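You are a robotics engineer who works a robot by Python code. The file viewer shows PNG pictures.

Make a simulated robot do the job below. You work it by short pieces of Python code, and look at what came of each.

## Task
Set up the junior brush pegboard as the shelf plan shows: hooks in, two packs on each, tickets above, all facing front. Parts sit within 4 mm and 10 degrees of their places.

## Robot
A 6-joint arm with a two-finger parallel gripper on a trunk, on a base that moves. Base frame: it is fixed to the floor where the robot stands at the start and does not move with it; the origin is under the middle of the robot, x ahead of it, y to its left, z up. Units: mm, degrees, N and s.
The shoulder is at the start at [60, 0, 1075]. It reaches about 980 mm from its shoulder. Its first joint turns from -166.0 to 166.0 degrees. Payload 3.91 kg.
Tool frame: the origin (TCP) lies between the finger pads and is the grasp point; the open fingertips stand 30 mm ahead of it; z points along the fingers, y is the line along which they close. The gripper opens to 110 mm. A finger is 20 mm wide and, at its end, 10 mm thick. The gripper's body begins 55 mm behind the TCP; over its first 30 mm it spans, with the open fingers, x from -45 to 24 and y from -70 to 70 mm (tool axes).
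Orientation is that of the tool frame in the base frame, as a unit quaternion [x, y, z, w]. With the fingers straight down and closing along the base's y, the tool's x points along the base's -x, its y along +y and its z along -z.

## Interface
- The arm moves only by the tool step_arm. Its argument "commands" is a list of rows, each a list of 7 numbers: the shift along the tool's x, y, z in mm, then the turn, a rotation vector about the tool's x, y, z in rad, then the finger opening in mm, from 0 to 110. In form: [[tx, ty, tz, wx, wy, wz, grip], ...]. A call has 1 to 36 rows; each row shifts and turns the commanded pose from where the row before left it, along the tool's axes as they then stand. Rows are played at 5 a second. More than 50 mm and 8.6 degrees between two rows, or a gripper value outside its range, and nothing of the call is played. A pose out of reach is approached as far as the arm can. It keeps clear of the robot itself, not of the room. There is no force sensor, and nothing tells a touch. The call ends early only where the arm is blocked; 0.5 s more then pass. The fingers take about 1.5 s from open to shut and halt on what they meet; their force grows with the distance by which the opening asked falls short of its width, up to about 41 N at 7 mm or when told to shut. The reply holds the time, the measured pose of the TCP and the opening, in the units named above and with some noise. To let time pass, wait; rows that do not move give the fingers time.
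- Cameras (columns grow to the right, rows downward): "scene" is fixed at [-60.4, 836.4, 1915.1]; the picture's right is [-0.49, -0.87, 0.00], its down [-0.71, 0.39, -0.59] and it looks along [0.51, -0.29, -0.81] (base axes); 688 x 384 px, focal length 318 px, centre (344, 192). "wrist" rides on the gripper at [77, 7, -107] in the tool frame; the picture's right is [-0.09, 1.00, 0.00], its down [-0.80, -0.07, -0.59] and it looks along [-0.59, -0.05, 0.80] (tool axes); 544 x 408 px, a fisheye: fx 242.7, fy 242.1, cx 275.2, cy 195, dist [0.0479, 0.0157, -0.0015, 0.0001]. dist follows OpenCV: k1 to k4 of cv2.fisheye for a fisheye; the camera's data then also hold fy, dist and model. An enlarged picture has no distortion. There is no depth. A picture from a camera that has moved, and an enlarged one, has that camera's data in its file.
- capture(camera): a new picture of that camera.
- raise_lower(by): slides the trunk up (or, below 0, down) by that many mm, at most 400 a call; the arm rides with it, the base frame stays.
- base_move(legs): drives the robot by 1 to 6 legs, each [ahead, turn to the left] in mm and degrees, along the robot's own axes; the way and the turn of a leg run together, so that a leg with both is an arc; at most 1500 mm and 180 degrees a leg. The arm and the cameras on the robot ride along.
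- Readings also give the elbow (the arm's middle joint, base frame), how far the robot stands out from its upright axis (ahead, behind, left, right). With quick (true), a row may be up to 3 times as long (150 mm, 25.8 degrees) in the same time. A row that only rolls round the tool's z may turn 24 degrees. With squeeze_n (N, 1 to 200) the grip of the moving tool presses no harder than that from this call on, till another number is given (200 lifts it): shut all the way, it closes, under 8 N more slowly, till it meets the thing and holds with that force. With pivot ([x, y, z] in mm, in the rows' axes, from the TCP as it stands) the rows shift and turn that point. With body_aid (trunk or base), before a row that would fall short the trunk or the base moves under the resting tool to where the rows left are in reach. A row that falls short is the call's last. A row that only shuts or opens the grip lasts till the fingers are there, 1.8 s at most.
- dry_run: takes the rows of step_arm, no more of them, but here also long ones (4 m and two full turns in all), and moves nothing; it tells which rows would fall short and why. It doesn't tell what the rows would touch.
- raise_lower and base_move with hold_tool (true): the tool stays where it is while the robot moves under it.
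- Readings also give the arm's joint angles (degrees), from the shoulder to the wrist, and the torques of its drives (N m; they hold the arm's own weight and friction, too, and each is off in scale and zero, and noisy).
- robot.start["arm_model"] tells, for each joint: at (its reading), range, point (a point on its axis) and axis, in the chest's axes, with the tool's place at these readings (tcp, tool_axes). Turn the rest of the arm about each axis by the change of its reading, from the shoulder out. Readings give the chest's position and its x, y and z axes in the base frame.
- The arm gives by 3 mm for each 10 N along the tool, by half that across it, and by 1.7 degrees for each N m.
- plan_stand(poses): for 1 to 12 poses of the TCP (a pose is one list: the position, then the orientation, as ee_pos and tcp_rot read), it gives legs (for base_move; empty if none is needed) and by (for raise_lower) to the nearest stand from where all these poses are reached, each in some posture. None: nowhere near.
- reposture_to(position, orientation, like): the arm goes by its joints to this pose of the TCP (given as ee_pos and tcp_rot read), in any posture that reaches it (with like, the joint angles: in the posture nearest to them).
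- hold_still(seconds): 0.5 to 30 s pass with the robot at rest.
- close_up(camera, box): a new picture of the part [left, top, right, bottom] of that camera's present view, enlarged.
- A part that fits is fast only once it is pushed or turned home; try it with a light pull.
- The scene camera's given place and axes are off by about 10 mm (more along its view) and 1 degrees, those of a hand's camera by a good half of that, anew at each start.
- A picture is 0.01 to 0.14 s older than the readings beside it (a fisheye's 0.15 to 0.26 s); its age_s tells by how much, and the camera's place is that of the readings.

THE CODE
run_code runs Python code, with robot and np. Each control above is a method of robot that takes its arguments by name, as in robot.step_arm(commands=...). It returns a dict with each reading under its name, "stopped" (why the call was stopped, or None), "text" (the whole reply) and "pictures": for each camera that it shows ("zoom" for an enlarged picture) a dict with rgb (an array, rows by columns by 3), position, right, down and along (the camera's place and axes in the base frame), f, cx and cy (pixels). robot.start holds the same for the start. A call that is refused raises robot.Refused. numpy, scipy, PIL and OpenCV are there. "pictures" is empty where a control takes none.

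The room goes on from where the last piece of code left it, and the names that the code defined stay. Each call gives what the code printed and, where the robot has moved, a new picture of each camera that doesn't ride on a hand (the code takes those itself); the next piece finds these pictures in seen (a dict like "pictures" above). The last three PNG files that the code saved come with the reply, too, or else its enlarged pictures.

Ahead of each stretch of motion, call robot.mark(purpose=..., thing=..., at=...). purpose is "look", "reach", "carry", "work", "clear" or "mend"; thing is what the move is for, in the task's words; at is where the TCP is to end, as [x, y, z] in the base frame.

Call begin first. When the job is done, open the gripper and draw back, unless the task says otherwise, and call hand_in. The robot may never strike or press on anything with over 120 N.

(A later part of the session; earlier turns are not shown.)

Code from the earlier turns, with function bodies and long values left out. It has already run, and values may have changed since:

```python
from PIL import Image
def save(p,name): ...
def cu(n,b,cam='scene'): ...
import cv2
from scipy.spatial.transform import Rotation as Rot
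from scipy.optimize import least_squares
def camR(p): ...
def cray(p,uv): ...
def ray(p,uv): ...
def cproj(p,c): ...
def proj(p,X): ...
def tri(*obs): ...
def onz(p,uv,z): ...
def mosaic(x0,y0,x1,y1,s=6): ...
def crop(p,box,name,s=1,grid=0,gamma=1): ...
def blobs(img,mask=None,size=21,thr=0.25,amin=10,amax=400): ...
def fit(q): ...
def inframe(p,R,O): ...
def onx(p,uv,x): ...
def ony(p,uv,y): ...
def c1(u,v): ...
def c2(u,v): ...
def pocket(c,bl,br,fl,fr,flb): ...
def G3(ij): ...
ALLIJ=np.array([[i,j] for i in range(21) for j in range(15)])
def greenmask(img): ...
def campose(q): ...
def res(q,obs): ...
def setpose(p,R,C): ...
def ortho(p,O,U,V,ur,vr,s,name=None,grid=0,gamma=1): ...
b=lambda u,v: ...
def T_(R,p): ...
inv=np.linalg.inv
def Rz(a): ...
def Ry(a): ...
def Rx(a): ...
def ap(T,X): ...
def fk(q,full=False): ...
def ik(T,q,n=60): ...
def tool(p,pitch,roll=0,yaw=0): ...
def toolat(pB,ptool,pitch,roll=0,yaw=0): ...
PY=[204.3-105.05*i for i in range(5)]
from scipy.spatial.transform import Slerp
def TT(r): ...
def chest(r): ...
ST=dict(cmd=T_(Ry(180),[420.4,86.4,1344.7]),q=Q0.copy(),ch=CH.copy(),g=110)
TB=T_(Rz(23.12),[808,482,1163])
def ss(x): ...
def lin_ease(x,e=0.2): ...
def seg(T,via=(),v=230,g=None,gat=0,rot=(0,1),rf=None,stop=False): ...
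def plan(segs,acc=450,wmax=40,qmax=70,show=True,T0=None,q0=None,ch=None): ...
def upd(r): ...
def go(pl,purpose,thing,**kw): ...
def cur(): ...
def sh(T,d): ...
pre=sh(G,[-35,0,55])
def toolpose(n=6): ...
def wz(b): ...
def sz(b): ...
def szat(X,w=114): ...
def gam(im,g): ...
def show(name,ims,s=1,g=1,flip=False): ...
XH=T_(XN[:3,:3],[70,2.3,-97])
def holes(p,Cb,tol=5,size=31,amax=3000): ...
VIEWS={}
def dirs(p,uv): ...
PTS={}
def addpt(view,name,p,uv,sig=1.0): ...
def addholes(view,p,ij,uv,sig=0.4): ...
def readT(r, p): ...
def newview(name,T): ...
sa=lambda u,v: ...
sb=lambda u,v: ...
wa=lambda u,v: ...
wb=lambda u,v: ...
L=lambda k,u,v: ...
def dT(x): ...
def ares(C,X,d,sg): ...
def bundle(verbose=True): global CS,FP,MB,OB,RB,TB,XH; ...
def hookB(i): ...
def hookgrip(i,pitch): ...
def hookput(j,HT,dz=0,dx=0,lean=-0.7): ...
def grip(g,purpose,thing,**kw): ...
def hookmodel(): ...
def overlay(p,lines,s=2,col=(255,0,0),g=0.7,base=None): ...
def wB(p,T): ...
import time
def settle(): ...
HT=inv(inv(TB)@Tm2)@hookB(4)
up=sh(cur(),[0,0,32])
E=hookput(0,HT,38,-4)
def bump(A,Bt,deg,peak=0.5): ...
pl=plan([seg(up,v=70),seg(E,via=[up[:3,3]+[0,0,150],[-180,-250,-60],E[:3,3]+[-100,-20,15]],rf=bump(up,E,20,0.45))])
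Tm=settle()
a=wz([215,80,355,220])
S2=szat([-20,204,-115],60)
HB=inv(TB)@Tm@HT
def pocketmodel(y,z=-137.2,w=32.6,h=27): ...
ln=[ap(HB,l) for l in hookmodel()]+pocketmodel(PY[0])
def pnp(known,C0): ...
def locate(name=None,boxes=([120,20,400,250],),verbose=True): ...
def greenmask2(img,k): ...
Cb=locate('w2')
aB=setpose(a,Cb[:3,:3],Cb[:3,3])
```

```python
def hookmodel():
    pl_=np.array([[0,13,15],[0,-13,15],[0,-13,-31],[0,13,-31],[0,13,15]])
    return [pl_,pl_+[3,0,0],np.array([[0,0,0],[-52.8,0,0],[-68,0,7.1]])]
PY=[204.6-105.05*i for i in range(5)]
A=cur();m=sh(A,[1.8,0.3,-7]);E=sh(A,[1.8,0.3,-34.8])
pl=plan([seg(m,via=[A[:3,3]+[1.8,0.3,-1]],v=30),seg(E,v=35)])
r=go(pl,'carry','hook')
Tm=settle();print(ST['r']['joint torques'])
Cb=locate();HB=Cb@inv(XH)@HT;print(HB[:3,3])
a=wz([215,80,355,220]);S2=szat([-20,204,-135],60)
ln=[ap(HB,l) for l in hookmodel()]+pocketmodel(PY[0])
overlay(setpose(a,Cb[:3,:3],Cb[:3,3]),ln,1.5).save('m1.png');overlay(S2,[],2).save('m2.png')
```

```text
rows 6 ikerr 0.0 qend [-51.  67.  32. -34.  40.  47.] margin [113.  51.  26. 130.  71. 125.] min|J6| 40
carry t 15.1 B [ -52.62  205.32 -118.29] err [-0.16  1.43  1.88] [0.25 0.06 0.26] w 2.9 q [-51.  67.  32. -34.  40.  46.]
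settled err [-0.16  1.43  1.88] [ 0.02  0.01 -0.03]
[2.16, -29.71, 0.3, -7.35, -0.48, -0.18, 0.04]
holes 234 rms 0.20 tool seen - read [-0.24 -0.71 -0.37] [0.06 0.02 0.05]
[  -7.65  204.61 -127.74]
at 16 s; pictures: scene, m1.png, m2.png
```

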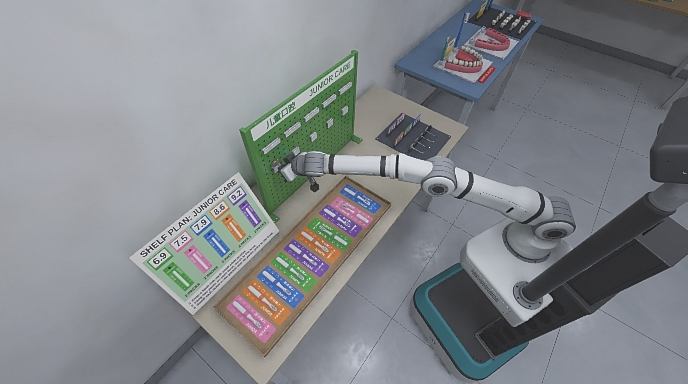

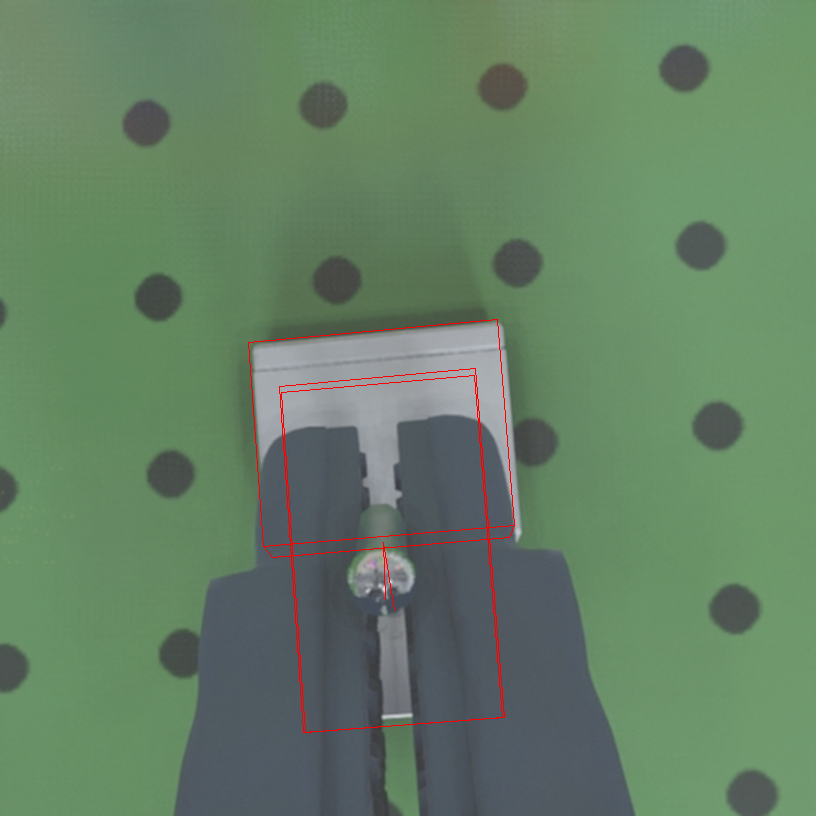

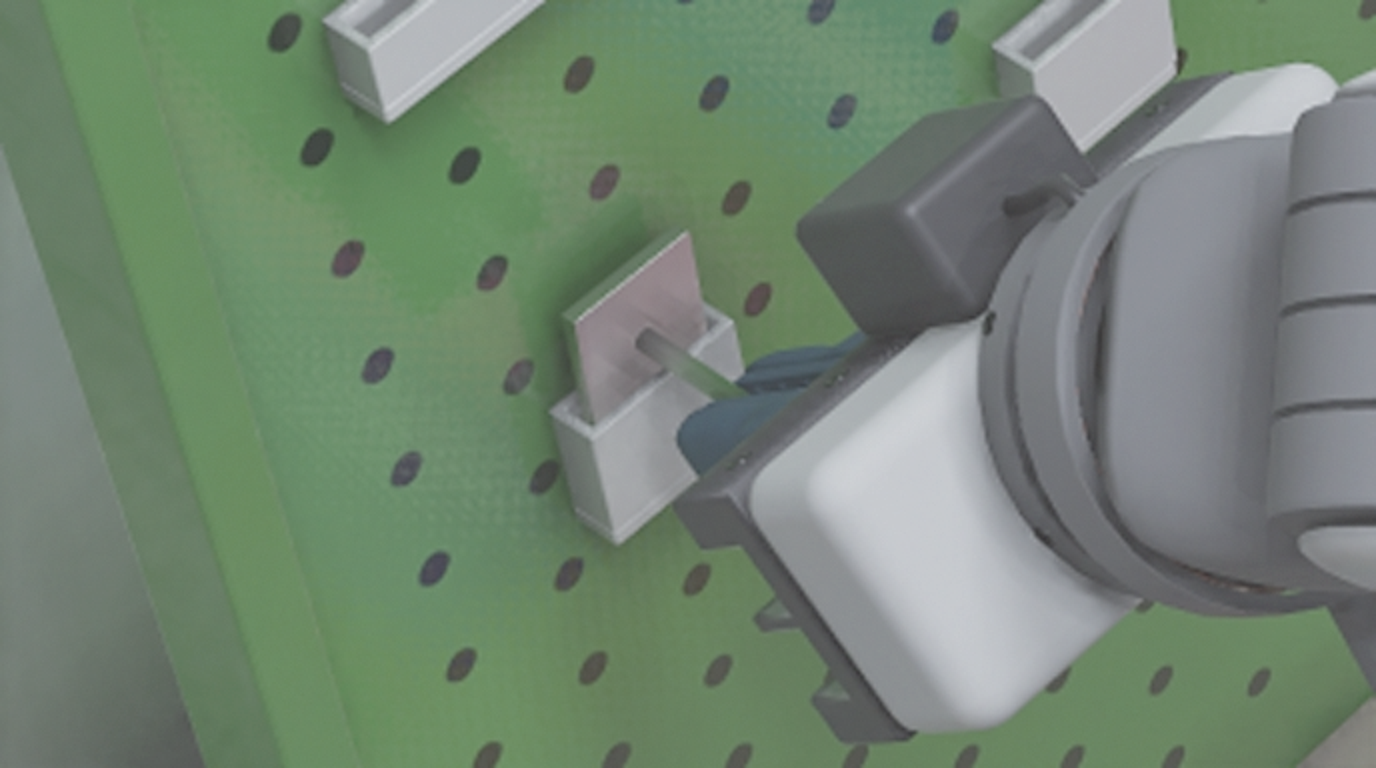

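```python
r=grip(26,'clear','hook')
Tm=settle();print(ST['r']['joint torques'])
Cb=locate()
a=wz([235,120,335,220]);S2=szat([-20,204,-135],60)
HS=T_(Ry(-3.5),[-7.5,PY[0],-129.3])
ln=[ap(HS,l) for l in hookmodel()]+pocketmodel(PY[0])
overlay(setpose(a,Cb[:3,:3],Cb[:3,3]),ln,1.5).save('m1.png');overlay(S2,ln,2).save('m2.png')
```

```text
grip 25.9 None err [ 0.67 -1.74 -0.22]
settled err [ 0.53 -1.57 -0.12] [ 0.05 -0.06  0.1 ]
[-0.33, -31.55, 0.21, -7.97, -0.35, -0.6, -0.02]
holes 224 rms 0.20 tool seen - read [-0.14  1.53  0.28] [ 0.07  0.1  -0.07]
at 17 s; pictures: scene, m1.png, m2.png
```

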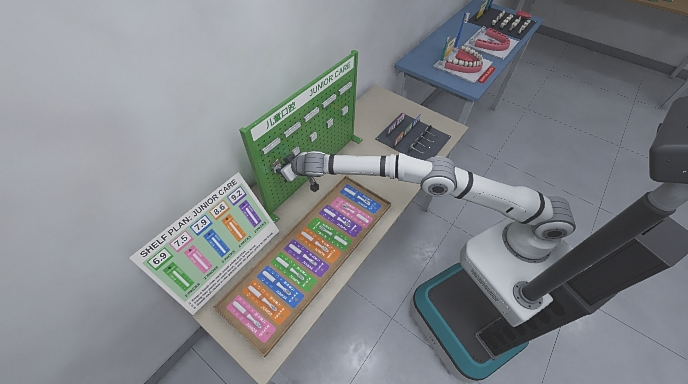

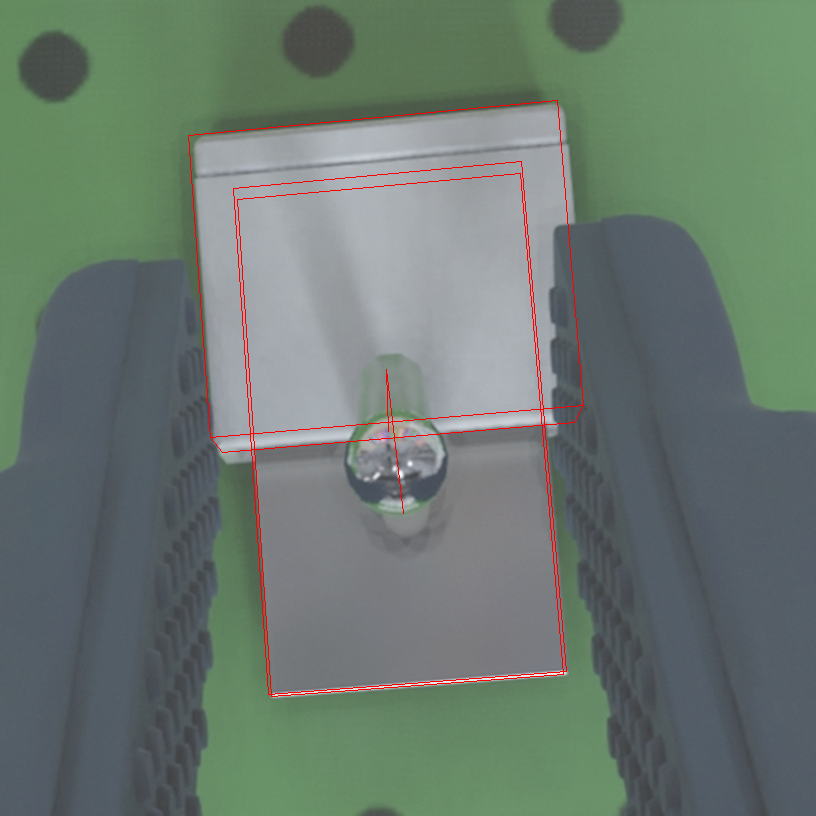

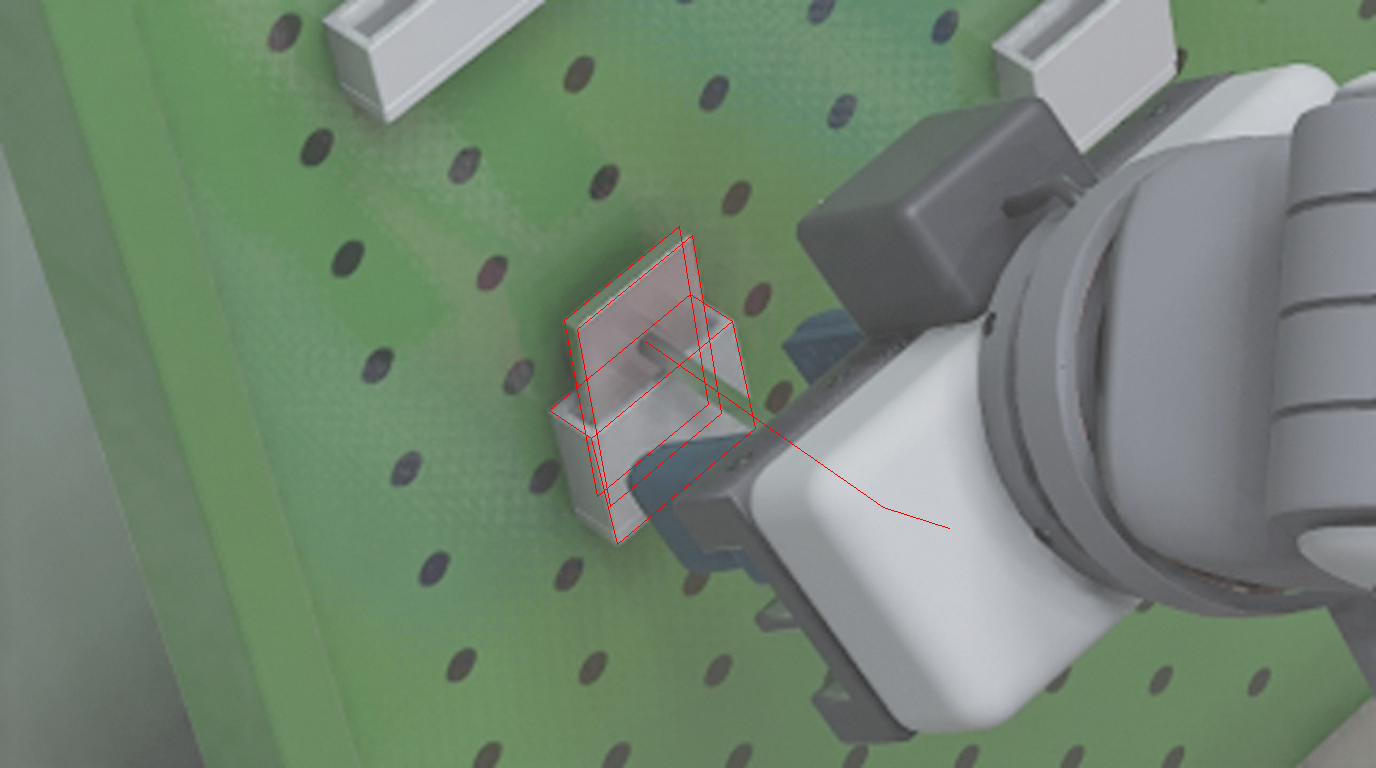

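```python
VIEWS['w0']['T']=T_(Ry(180),[420.4,86.4,1344.7])
VIEWS['w1']['T']=T_(Rz(23.12),[808,482,1163])@pre
VIEWS['w2']['T']=TB@A
def settle():
    time.sleep(0.45)
    ST['W']=robot.capture(camera='wrist')['pictures']['wrist'];ST['Tm']=ST['cmd'].copy();return ST['Tm']
settle();locate('w3');bundle()
for n in('tip4','root4','bend4','tfl3','tfr3'):print(n,PTS[n])
def plan_fetch(i,pitch,bmp):
    A=cur();G=hookgrip(i,pitch);out=sh(A,[-30,0,28]);pre=sh(G,[-12,0,32])
    mid=(out[:3,3]+pre[:3,3])/2
    return plan([seg(out,v=130),seg(pre,via=[out[:3,3]+[-60,0,55],[-170,mid[1]-60,-60],pre[:3,3]+[-45,0,130]],rf=bump(out,pre,bmp,0.5),g=30,gat=0.5),seg(G,v=110)]),G
pl,G=plan_fetch(3,46,14)
print(pl['Qs'][::14].round(0))
```

```text
holes 225 rms 0.20 tool seen - read [ 0.38 -0.04  0.16] [0.09 0.03 0.03]
rms 0.3 TB [ 807.63  478.39 1165.28] 22.81 sd [0.04 0.59 0.33 0.41]
XH [ 71.99   1.55 -98.79] [-0.33 -0.48  0.3 ] sd [0.06 0.06 0.05 0.23 0.33 0.62] finger [ 9.49  0.94 30.15]
w0 [ 0.05 -0.08 -0.04  0.34 -0.11 -0.51]
w1 [-0.04  0.04 -0.1   0.23 -0.36  0.21]
w2 [0.04 0.07 0.14 0.32 0.63 0.21]
w3 [-0.06 -0.03  0.02 -0.48 -0.18  0.14]
tip4 [-346.04 -543.17 -345.19]
root4 [-277.94 -542.77 -348.17]
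bend4 [-330.39 -543.27 -351.43]
tfl3 [-278.67 -482.06 -333.42]
tfr3 [-278.72 -507.99 -333.18]
rows 26 ikerr 0.0 qend [  21.   55.   95.   99.   29. -134.] margin [112.  51.  30.  65.  75.  38.] min|J6| 17
[[ -51.   67.   32.  -34.   40.   47.]
 [ -52.   56.   49.  -40.   36.   54.]
 [ -48.   43.   70.  -45.   28.   59.]
 [ -42.   36.   82.  -42.   22.   53.]
 [ -35.   32.   88.  -25.   21.   33.]
 [ -28.   29.   93.   -8.   22.   11.]
 [ -20.   27.   97.    4.   23.   -6.]
 [ -11.   27.  101.   18.   20.  -27.]
 [  -2.   28.  105.   46.   17.  -61.]
 [   7.   31.  107.   77.   20.  -99.]
 [  15.   36.  106.   89.   25. -118.]
 [  21.   44.  102.   91.   29. -126.]
 [  21.   53.   97.   97.   29. -133.]]
at 17 s; pictures: 110_zoom.png
```

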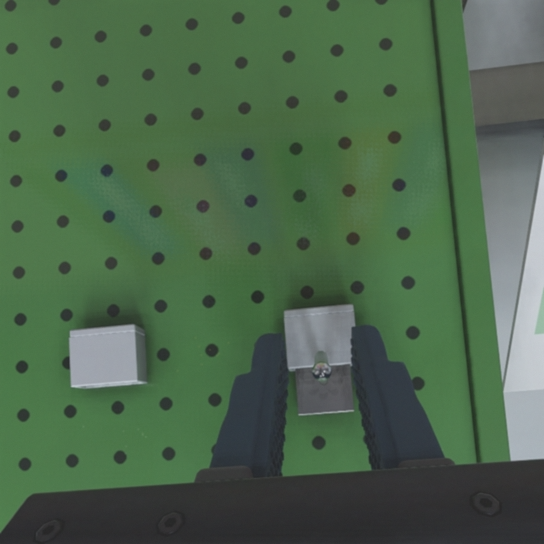

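```python
def hookput(j,HT,dz=0,dx=0,lean=-1.0): return T_(Ry(lean),[-6.6+dx,PY[j],-129.5+dz])@inv(HT)
def hook_take(i,pl,G):
    go(pl,'reach','hook');r=grip(0,'reach','hook');assert 2<r['gripper_width']<4.5
    return inv(G)@hookB(i)
def plan_bring(j,HT,bmp):
    up=sh(cur(),[0,0,33]);E=hookput(j,HT,37,-1.5);my=(up[1,3]+E[1,3])/2
    return plan([seg(up,v=70),seg(E,via=[up[:3,3]+[0,0,140],[-180,my-40,-60],E[:3,3]+[-90,-15,15]],rf=bump(up,E,bmp,0.45))])
def hook_look(j,HT):
    settle();Cb=locate();HB=Cb@inv(XH)@HT;print('hook root',HB[:3,3],'pocket y',PY[j])
    a=wz([225,80,345,200]);S2=szat([-20,PY[j],-115],60)
    ln=[ap(HB,l) for l in hookmodel()]+pocketmodel(PY[j],-136.7)
    overlay(setpose(a,Cb[:3,:3],Cb[:3,3]),ln,1.5).save('m1.png');overlay(S2,ln,1.6).save('m2.png')
    return HB
HT=hook_take(3,pl,G)
pl=plan_bring(1,HT,12)
go(pl,'carry','hook')
HB=hook_look(1,HT)
```

```text
reach t 22.4 B [-320.42 -545.22 -336.98] err [ 0.14 -2.02  0.98] [0.14 0.   0.26] w 29.8 q [  21.   55.   95.   98.   29. -134.]
grip 2.6 None err [ 0.27 -1.97  0.88]
rows 24 ikerr 0.0 qend [-43.  59.  39. -19.  44.  29.] margin [121.  59.  37.  65.  71.  38.] min|J6| 22
carry t 28.4 B [-50.04  99.59 -81.38] err [ 0.32  0.04 -1.07] [ 0.18 -0.14  0.1 ] w 2.6 q [-43.  58.  40. -19.  44.  29.]
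holes 320 rms 0.21 tool seen - read [-1.23  0.38 -1.46] [ 0.07 -0.12 -0.03]
hook root [ -9.3   99.92 -93.87] pocket y 99.55
at 28 s; pictures: scene, m1.png, m2.png
```

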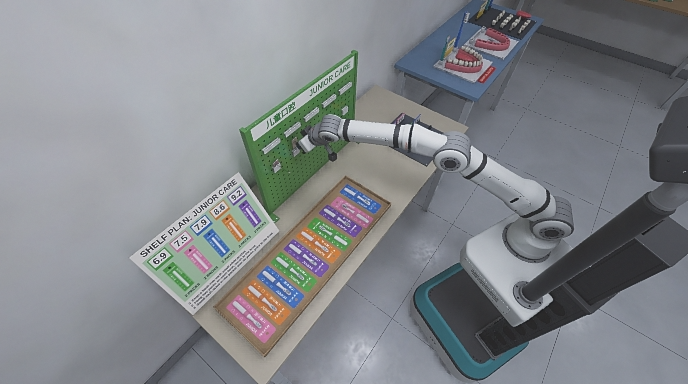

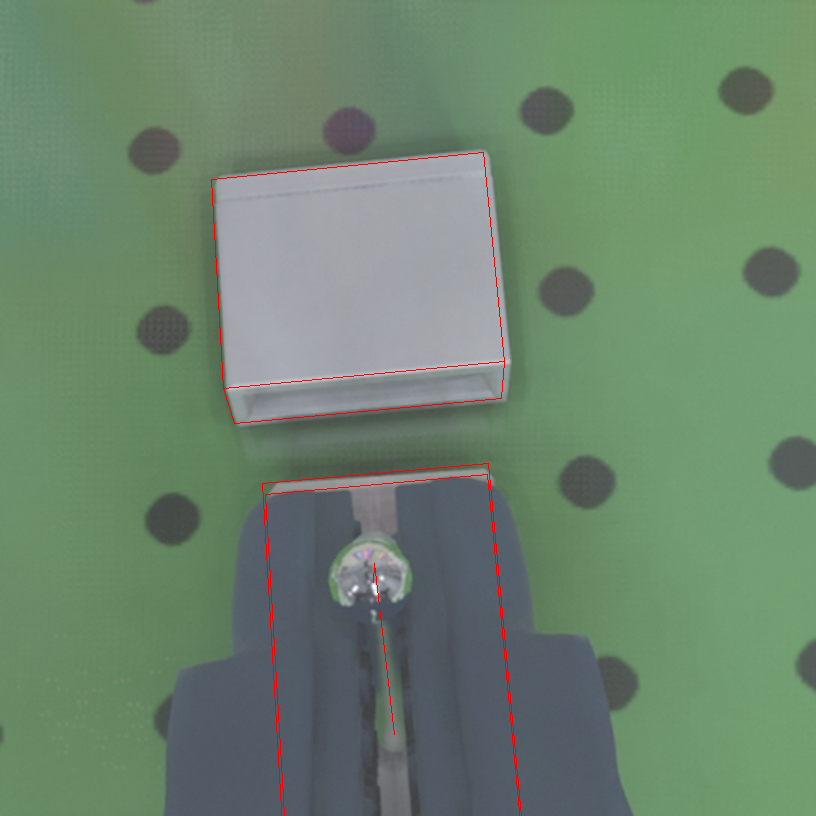

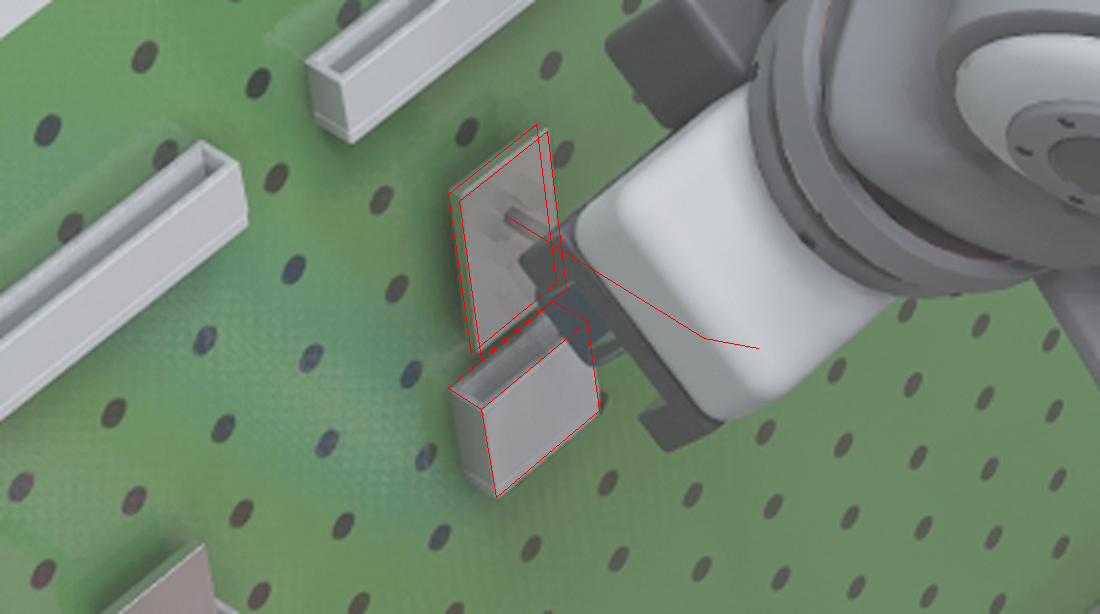

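```python
def hook_insert(j,HB,corr=(0,0,0)):
    d=np.array([-6.8,PY[j]+0.2,-129.3])-(HB[:3,3]+corr);A=cur()
    m=sh(A,[d[0],d[1],-6]);E=sh(A,d)
    go(plan([seg(m,via=[A[:3,3]+[d[0],d[1],-1]],v=30),seg(E,v=40)]),'carry','hook')
    settle();Cb=locate();print('root before release',(Cb@inv(XH)@HT)[:3,3])
    assert (Cb@inv(XH)@HT)[2,3]<-126
    grip(26,'clear','hook');settle();Cb=locate()
    a=wz([235,110,335,210]);S2=szat([-20,PY[j],-135],60)
    HS=T_(Ry(-3.5),[-7.5,PY[j],-129.3]);ln=[ap(HS,l) for l in hookmodel()]
    overlay(setpose(a,Cb[:3,:3],Cb[:3,3]),ln,1.2).save('m3.png')
hook_insert(1,HB,(0.2,0.4,0))
pl,G=plan_fetch(2,50,8)
```

```text
rows 6 ikerr 0.0 qend [-43.  60.  42. -21.  40.  31.] margin [121.  58.  37. 143.  71. 141.] min|J6| 40
carry t 29.9 B [ -48.27   99.93 -115.88] err [-0.21  0.95 -0.15] [0.15 0.27 0.04] w 2.6 q [-43.  60.  42. -20.  40.  31.]
holes 311 rms 0.20 tool seen - read [-1.87  0.44  3.47] [0.09 0.   0.09]
root before release [  -7.67   99.5  -124.46]
Traceback (most recent call last):
  File "code31", line 11, in <module>
    hook_insert(1,HB,(0.2,0.4,0))
    ~~~~~~~~~~~^^^^^^^^^^^^^^^^^^
  File "code31", line 6, in hook_insert
    assert (Cb@inv(XH)@HT)[2,3]<-126
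           ^^^^^^^^^^^^^^^^^^^^^^^^^
AssertionError
at 30 s; pictures: scene, 121_zoom.png
```

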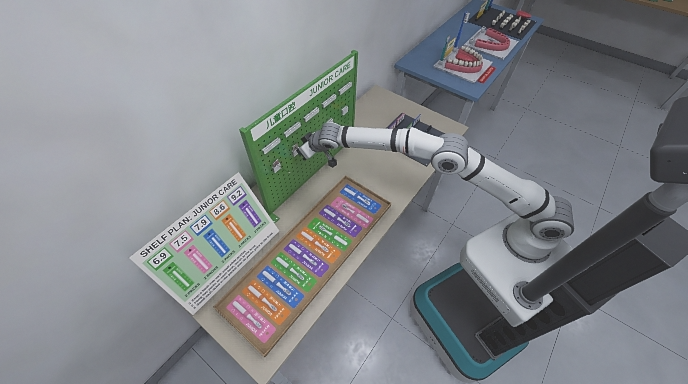

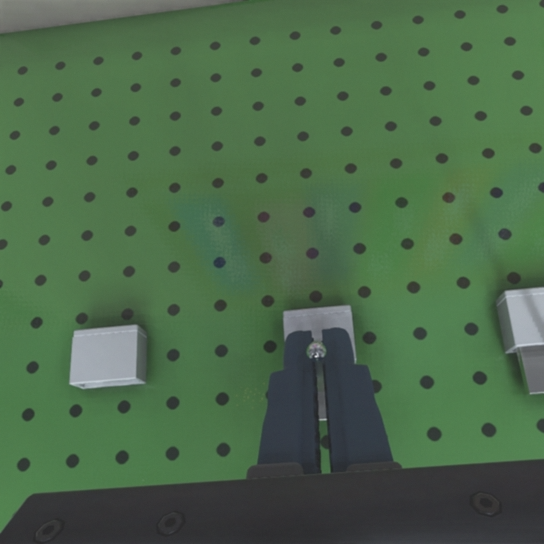

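```python
def settle():
    r=robot.hold_still(seconds=0.5);upd(r)
    ST['W']=robot.capture(camera='wrist')['pictures']['wrist'];ST['Tm']=ST['cmd'].copy();return ST['Tm']
settle();Cb=locate();print('root before release',(Cb@inv(XH)@HT)[:3,3],ST['r']['joint torques'])
S2=szat([-20,PY[1],-135],60);overlay(S2,[ap(Cb@inv(XH)@HT,l) for l in hookmodel()],1.6).save('m2.png')
```

```text
holes 308 rms 0.21 tool seen - read [-1.79  0.45  0.39] [0.09 0.11 0.09]
root before release [  -7.61   99.52 -127.63] [2.15, -29.99, 0.5, -8.59, -0.59, -1.09, -0.02]
at 30 s; pictures: scene, m2.png
```

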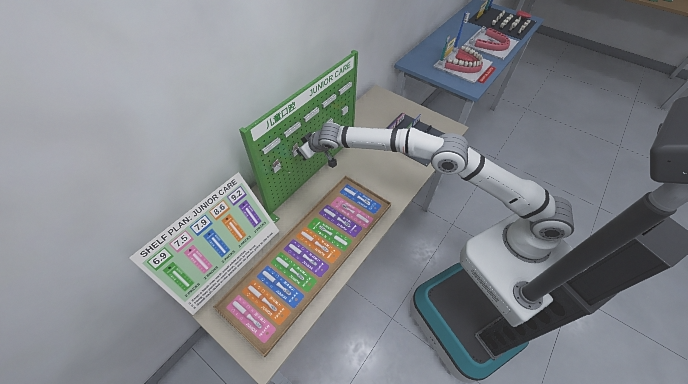

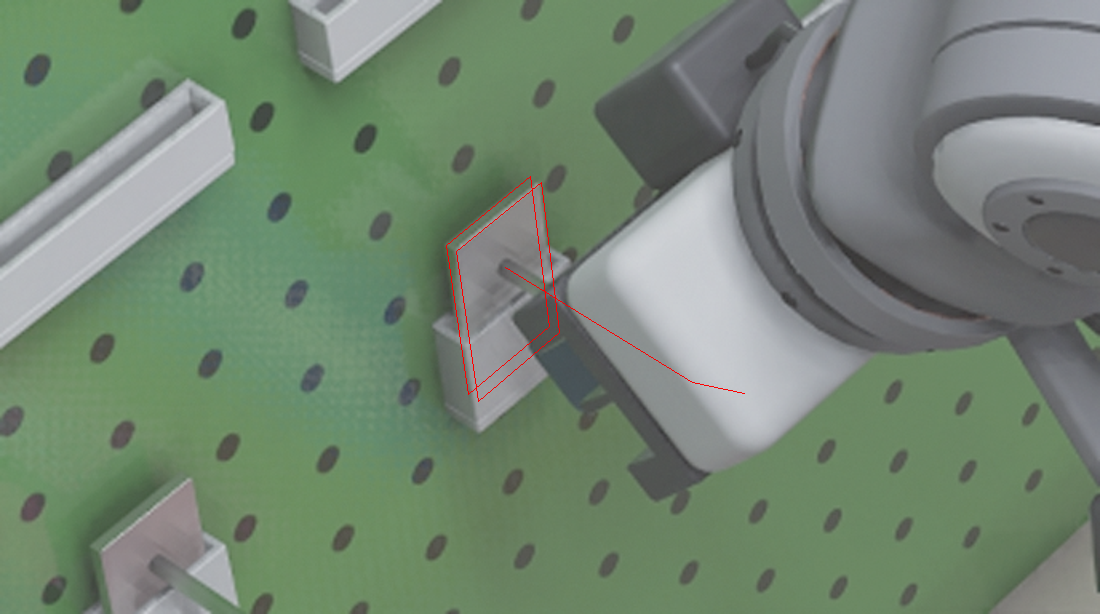

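```python
def hook_release(j):
    grip(26,'clear','hook');ST['W']=robot.capture(camera='wrist')['pictures']['wrist'];ST['Tm']=ST['cmd'].copy();Cb=locate()
    a=wz([235,110,335,210])
    HS=T_(Ry(-3.5),[-7.5,PY[j],-129.3]);ln=[ap(HS,l) for l in hookmodel()]
    overlay(setpose(a,Cb[:3,:3],Cb[:3,3]),ln,1.2).save('m3.png')
def hook_insert(j,HB,corr=(0,0,0)):
    d=np.array([-7.0,PY[j]+0.2,-128.5])-(HB[:3,3]+corr);A=cur()
    m=sh(A,[d[0],d[1],-6]);E=sh(A,d)
    go(plan([seg(m,via=[A[:3,3]+[d[0],d[1],-1]],v=30),seg(E,v=40)]),'carry','hook')
    settle();Cb=locate();print('root before release',(Cb@inv(XH)@HT)[:3,3],ST['r']['joint torques'])
    assert (Cb@inv(XH)@HT)[2,3]<-126
    hook_release(j)
hook_release(1)
pl,G=plan_fetch(2,50,8)
HT=hook_take(2,pl,G)
pl=plan_bring(2,HT,8)
go(pl,'carry','hook')
HB=hook_look(2,HT)
```

```text
grip 25.3 None err [ 0.74 -0.65 -0.95]
holes 299 rms 0.22 tool seen - read [ 0.29 -0.52 -0.05] [-0.28 -0.13  0.08]
rows 23 ikerr 0.0 qend [  16.   52.  100.  101.   24. -134.] margin [120.  58.  39.  63.  75.  38.] min|J6| 18
reach t 36.2 B [-321.45 -497.38 -337.88] err [-1.78 -2.18 -0.71] [ 0.26 -0.14  0.01] w 29.4 q [  16.   52.  100.  100.   25. -133.]
grip 2.6 None err [-1.63 -1.81 -0.91]
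rows 21 ikerr 0.0 qend [-35.  54.  47. -11.  43.  17.] margin [129.  64.  45.  63.  72.  38.] min|J6| 21
carry t 41.6 B [-50.52  -5.   -81.18] err [-1.08  0.5  -1.63] [ 0.18 -0.14 -0.08] w 2.6 q [-35.  53.  48. -11.  42.  18.]
holes 346 rms 0.21 tool seen - read [-1.53  0.87  0.23] [ 0.12 -0.3  -0.12]
hook root [ -9.56  -4.7  -92.06] pocket y -5.5
at 42 s; pictures: scene, m3.png, m1.png, m2.png
```

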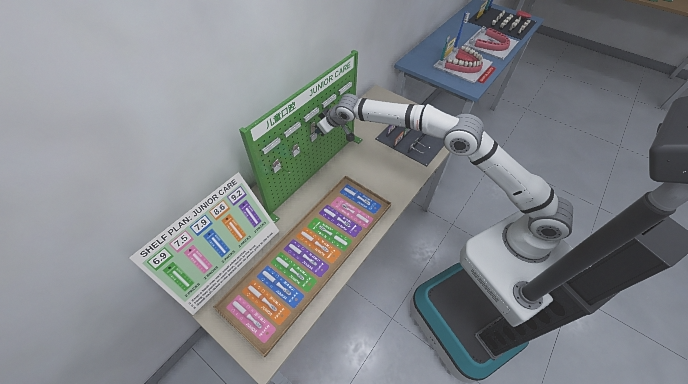

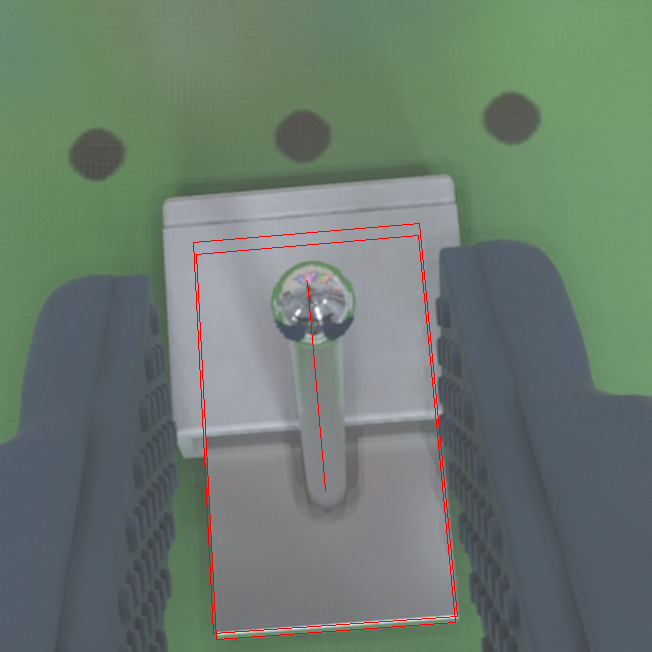

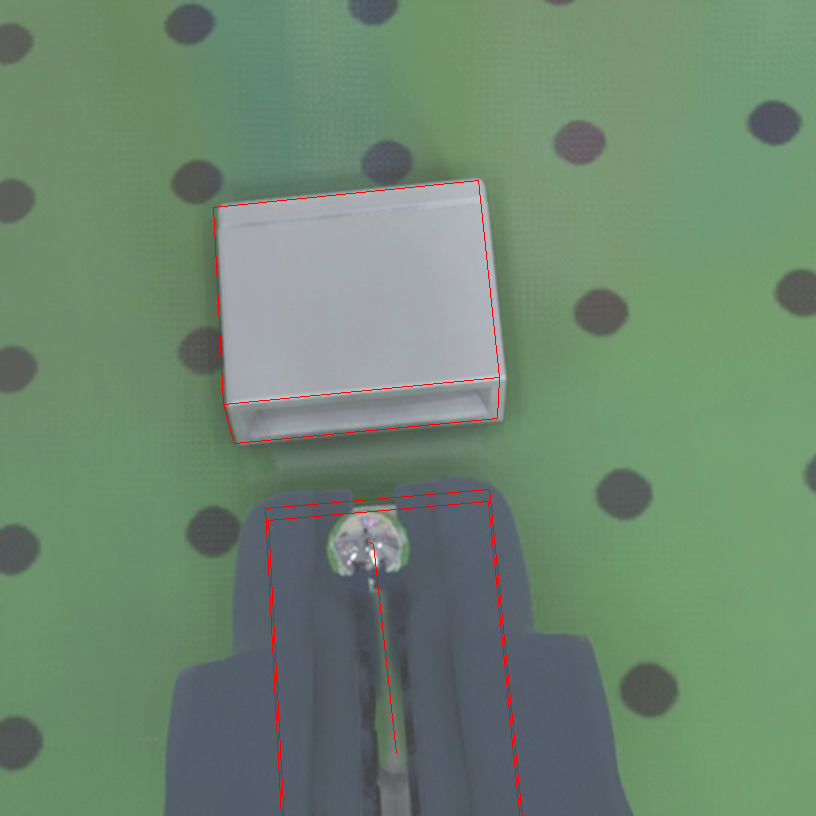

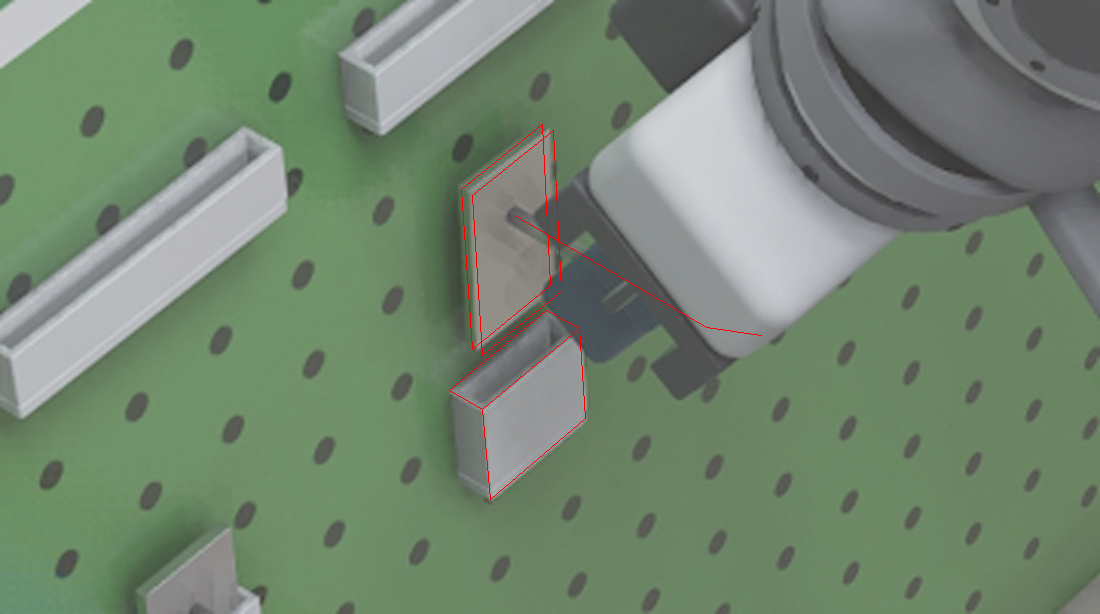

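```python
hook_insert(2,HB,(0.5,0,0))
pl,G=plan_fetch(1,53,8)
HT=hook_take(1,pl,G)
pl=plan_bring(3,HT,8)
go(pl,'carry','hook')
HB=hook_look(3,HT)
```

```text
rows 6 ikerr 0.0 qend [-35.  55.  50. -12.  38.  18.] margin [129.  63.  45. 152.  72. 154.] min|J6| 38
carry t 43.7 B [ -52.22   -5.7  -108.18] err [-4.84  0.41  7.81] [ 0.22 -1.   -0.01] w 2.6 q [-35.  54.  52. -12.  37.  19.]
t: 43.7
ee_pos: [761.7, 452.9, 1057.1]
tcp_rot: [-0.186, 0.926, 0.067, 0.323]
gripper_width: 2.6
joint angles: [-34.6, 54.0, 0.0, 51.6, -11.8, 37.2, 18.9]
joint torques: [1.32, -20.53, 0.34, -5.56, -0.02, -0.89, -0.06]
elbow: [345.5, 194.5, 1281.2]
joints allow a turn about the tool's z of: [150.0, -190.0]
trunk travel left (down, up): [-500.0, 110.0]
robot x, y, heading: [0.7, 0.6, 0.3]
stands out: [790.0, 260.0, 499.0, 263.0]
chest position: [-1.7, 0.1, 1074.4]
chest axes: [[1.0, 0.0, 0.0018], [0.0, 1.0, 0.0009], [-0.0018, -0.0009, 1.0]]
Traceback (most recent call last):
  File "code34", line 1, in <module>
    hook_insert(2,HB,(0.5,0,0))
    ~~~~~~~~~~~^^^^^^^^^^^^^^^^
  File "code33", line 9, in hook_insert
    go(plan([seg(m,via=[A[:3,3]+[d[0],d[1],-1]],v=30),seg(E,v=40)]),'carry','hook')
    ~~^^^^^^^^^^^^^^^^^^^^^^^^^^^^^^^^^^^^^^^^^^^^^^^^^^^^^^^^^^^^^^^^^^^^^^^^^^^^^
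  File "code17", line 65, in go
    if np.linalg.norm(D[:3,3]-Cc[:3,3])>6: print(r['text']);raise RuntimeError('off')
                                                            ^^^^^^^^^^^^^^^^^^^^^^^^^
RuntimeError: off
at 44 s; pictures: scene
```

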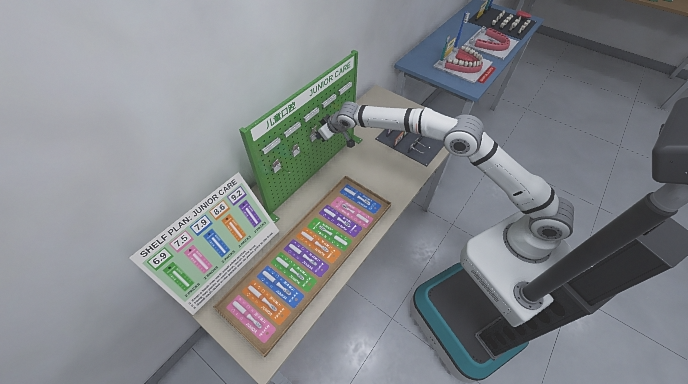

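```python
settle();print(ST['r']['text'])
ST['Tm']=readT(ST['r'],ST['W']);Cb=locate();HB2=Cb@inv(XH)@HT;print(HB2[:3,3],np.degrees(Rot.from_matrix(HB2[:3,:3]).as_rotvec()))
a=wz([225,80,345,200]);S2=szat([-20,PY[2],-125],50)
ln=[ap(HB2,l) for l in hookmodel()]+pocketmodel(PY[2],-136.7)
overlay(setpose(a,Cb[:3,:3],Cb[:3,3]),ln,1.5).save('m1.png');overlay(S2,ln,2).save('m2.png');overlay(S2,[],2).save('m3.png')
```

```text
t: 44.2
ee_pos: [762.0, 453.2, 1057.6]
tcp_rot: [-0.186, 0.926, 0.065, 0.321]
gripper_width: 2.6
joint angles: [-34.6, 54.2, 0.0, 51.2, -11.7, 37.8, 18.7]
joint torques: [1.29, -22.58, 0.43, -5.73, -0.11, -1.34, 0.07]
elbow: [344.7, 196.6, 1278.2]
trunk travel left (down, up): [-500.0, 110.0]
robot x, y, heading: [0.7, 0.6, 0.3]
stands out: [790.0, 260.0, 499.0, 263.0]
chest position: [-1.8, 0.1, 1074.4]
chest axes: [[1.0, 0.0, 0.0018], [0.0, 1.0, 0.0009], [-0.0018, -0.0009, 1.0]]
holes 341 rms 0.21 tool seen - read [-0.89  0.17 -0.22] [ 0.05 -0.15  0.03]
[ -11.2    -5.38 -120.27] [ 0.09 -1.81 -0.05]
at 44 s; pictures: scene, m1.png, m2.png, m3.png
```

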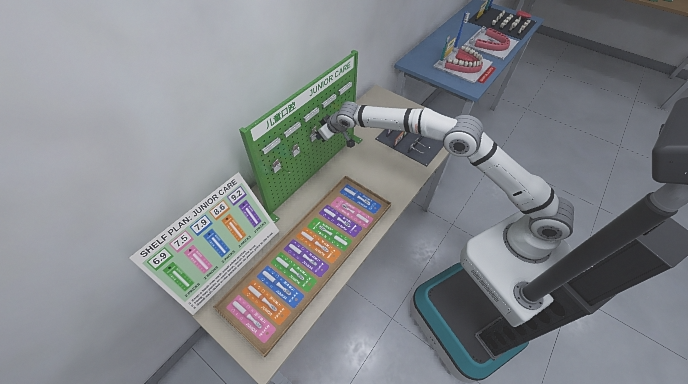

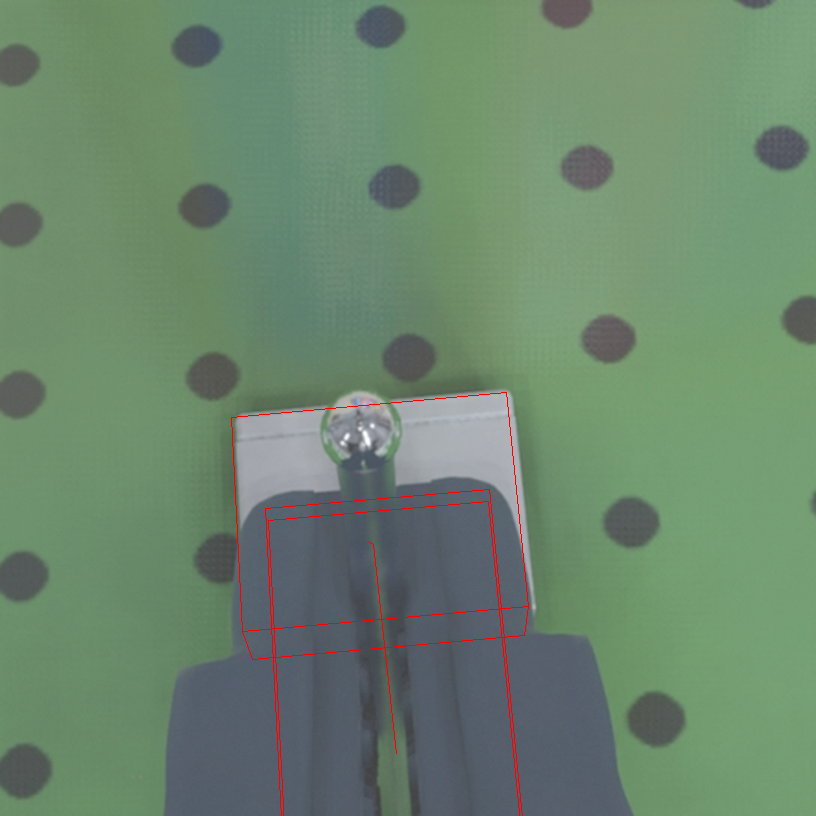

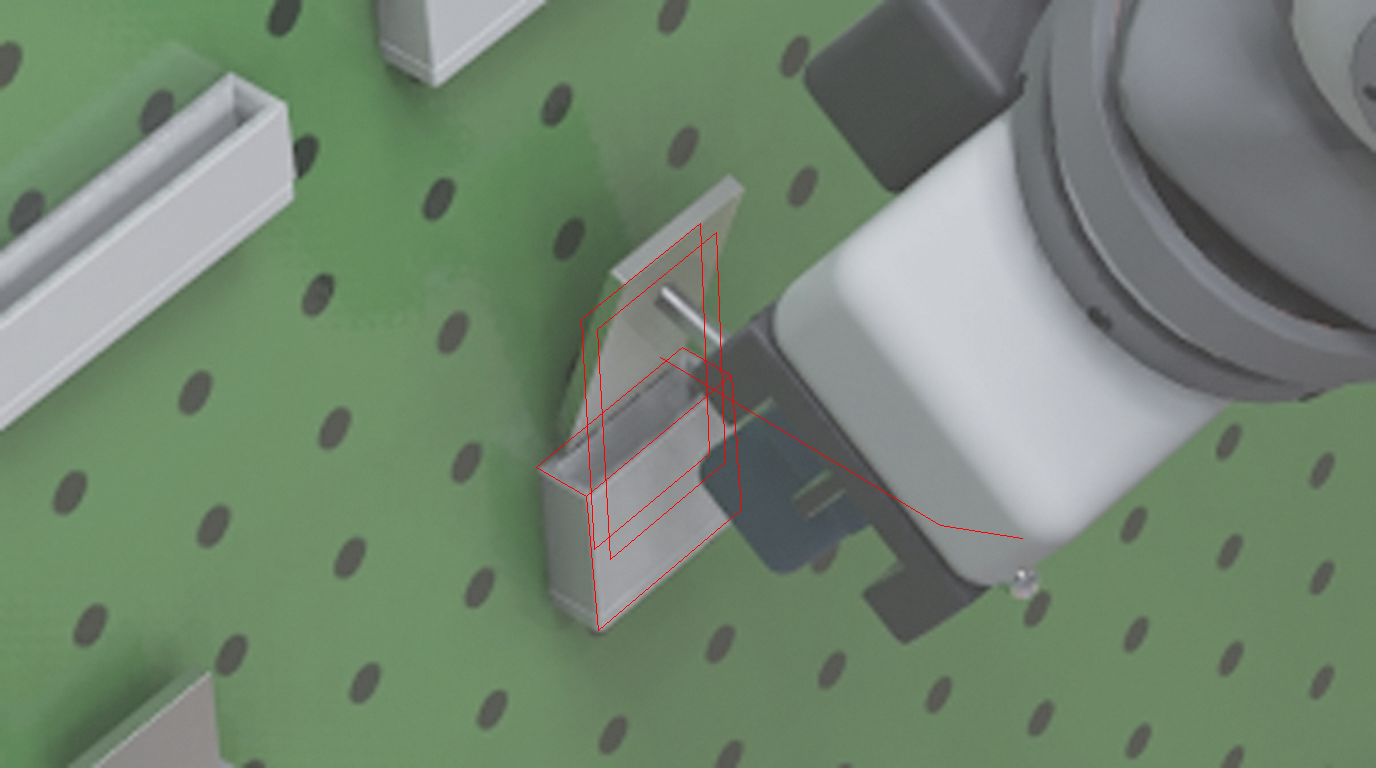

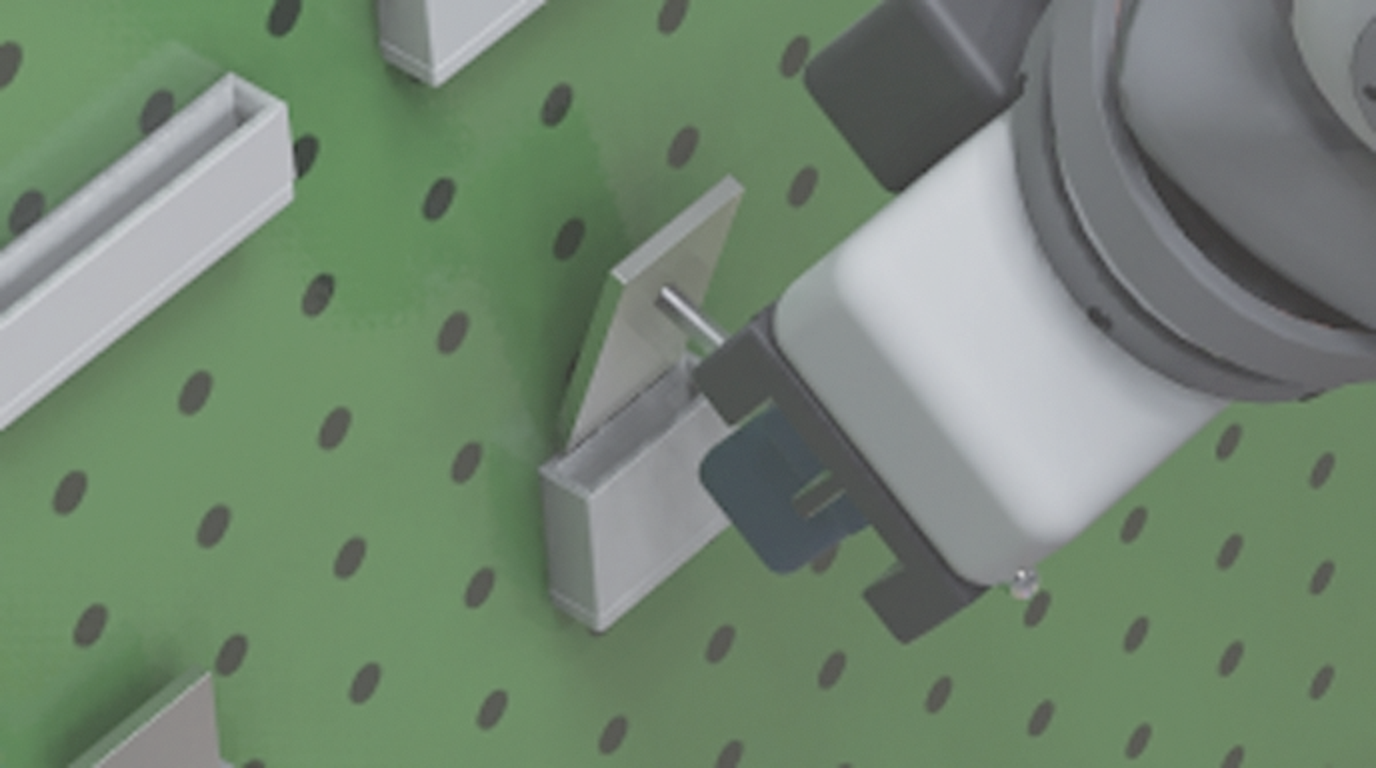

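```python
def fit_hook(obs,x0):
    def H(x): return T_(Ry(x[3]),x[:3])
    s=least_squares(lambda x:np.concatenate([(proj(p,ap(H(x),X))[0]-uv)*(900 if p['f']>1500 and p['position'][2]>500 else 120)/p['f'] for p,X,uv in obs]),x0)
    print('hook',s.x,'res mm',s.fun);return H(s.x)
aB=setpose(a,Cb[:3,:3],Cb[:3,3]);BALL=[-68.4,0,7.1]
h=lambda u,v,s=2:np.array([u,v])/s
Hn=fit_hook([(S2,[0,13,15],h(622,283)),(S2,[0,-13,15],h(744,189)),(S2,[0,0,0],h(663,291)),(S2,BALL,h(1023,583)),(aB,BALL,h(361,430,1.5))],[-15,-5,-108,-22])
Tt=Cb@inv(XH);HTn=inv(Tt)@Hn
print('bottom back edge',ap(Hn,[3,0,-31]))
for s_ in(15,25,35,45):print('rod in tool',s_,ap(HTn,[-s_,0,0]),ap(HT,[-s_,0,0]))
print('cmd',cur()[:3,3],'seen',Tt[:3,3])
b=wz([130,100,200,170]);S3=szat([-5,PY[3],-140],40)
bB=setpose(b,Cb[:3,:3],Cb[:3,3])
ortho(bB,(0,0,-136.5),(0,-1,0),(-1,0,0),(-PY[3]-25,-PY[3]+25),(-6,16),20,'m1',2)
ortho(S3,(0,0,-136.8),(0,-1,0),(-1,0,0),(-PY[3]-25,-PY[3]+25),(-6,16),20,'m2',2)
show('m3',[b],1.5)
```

```text
hook [ -12.45   -5.33 -107.08  -19.9 ] res mm [ 0.15  0.02 -0.12 -0.33 -0.09  0.24  0.07 -0.17  0.07 -0.13]
bottom back edge [   0.92   -5.33 -135.21]
rod in tool 15 [-17.87   0.05  19.58] [-12.86   0.    26.52]
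rod in tool 25 [-8.39  0.04 16.42] [-4.82  0.   20.57]
rod in tool 35 [ 1.1   0.03 13.26] [ 3.22  0.   14.62]
rod in tool 45 [10.59  0.02 10.1 ] [11.25  0.    8.67]
cmd [ -47.38   -6.1  -116.  ] seen [ -52.72   -5.37 -107.91]
at 44 s; pictures: m1.png, m2.png, m3.png
```

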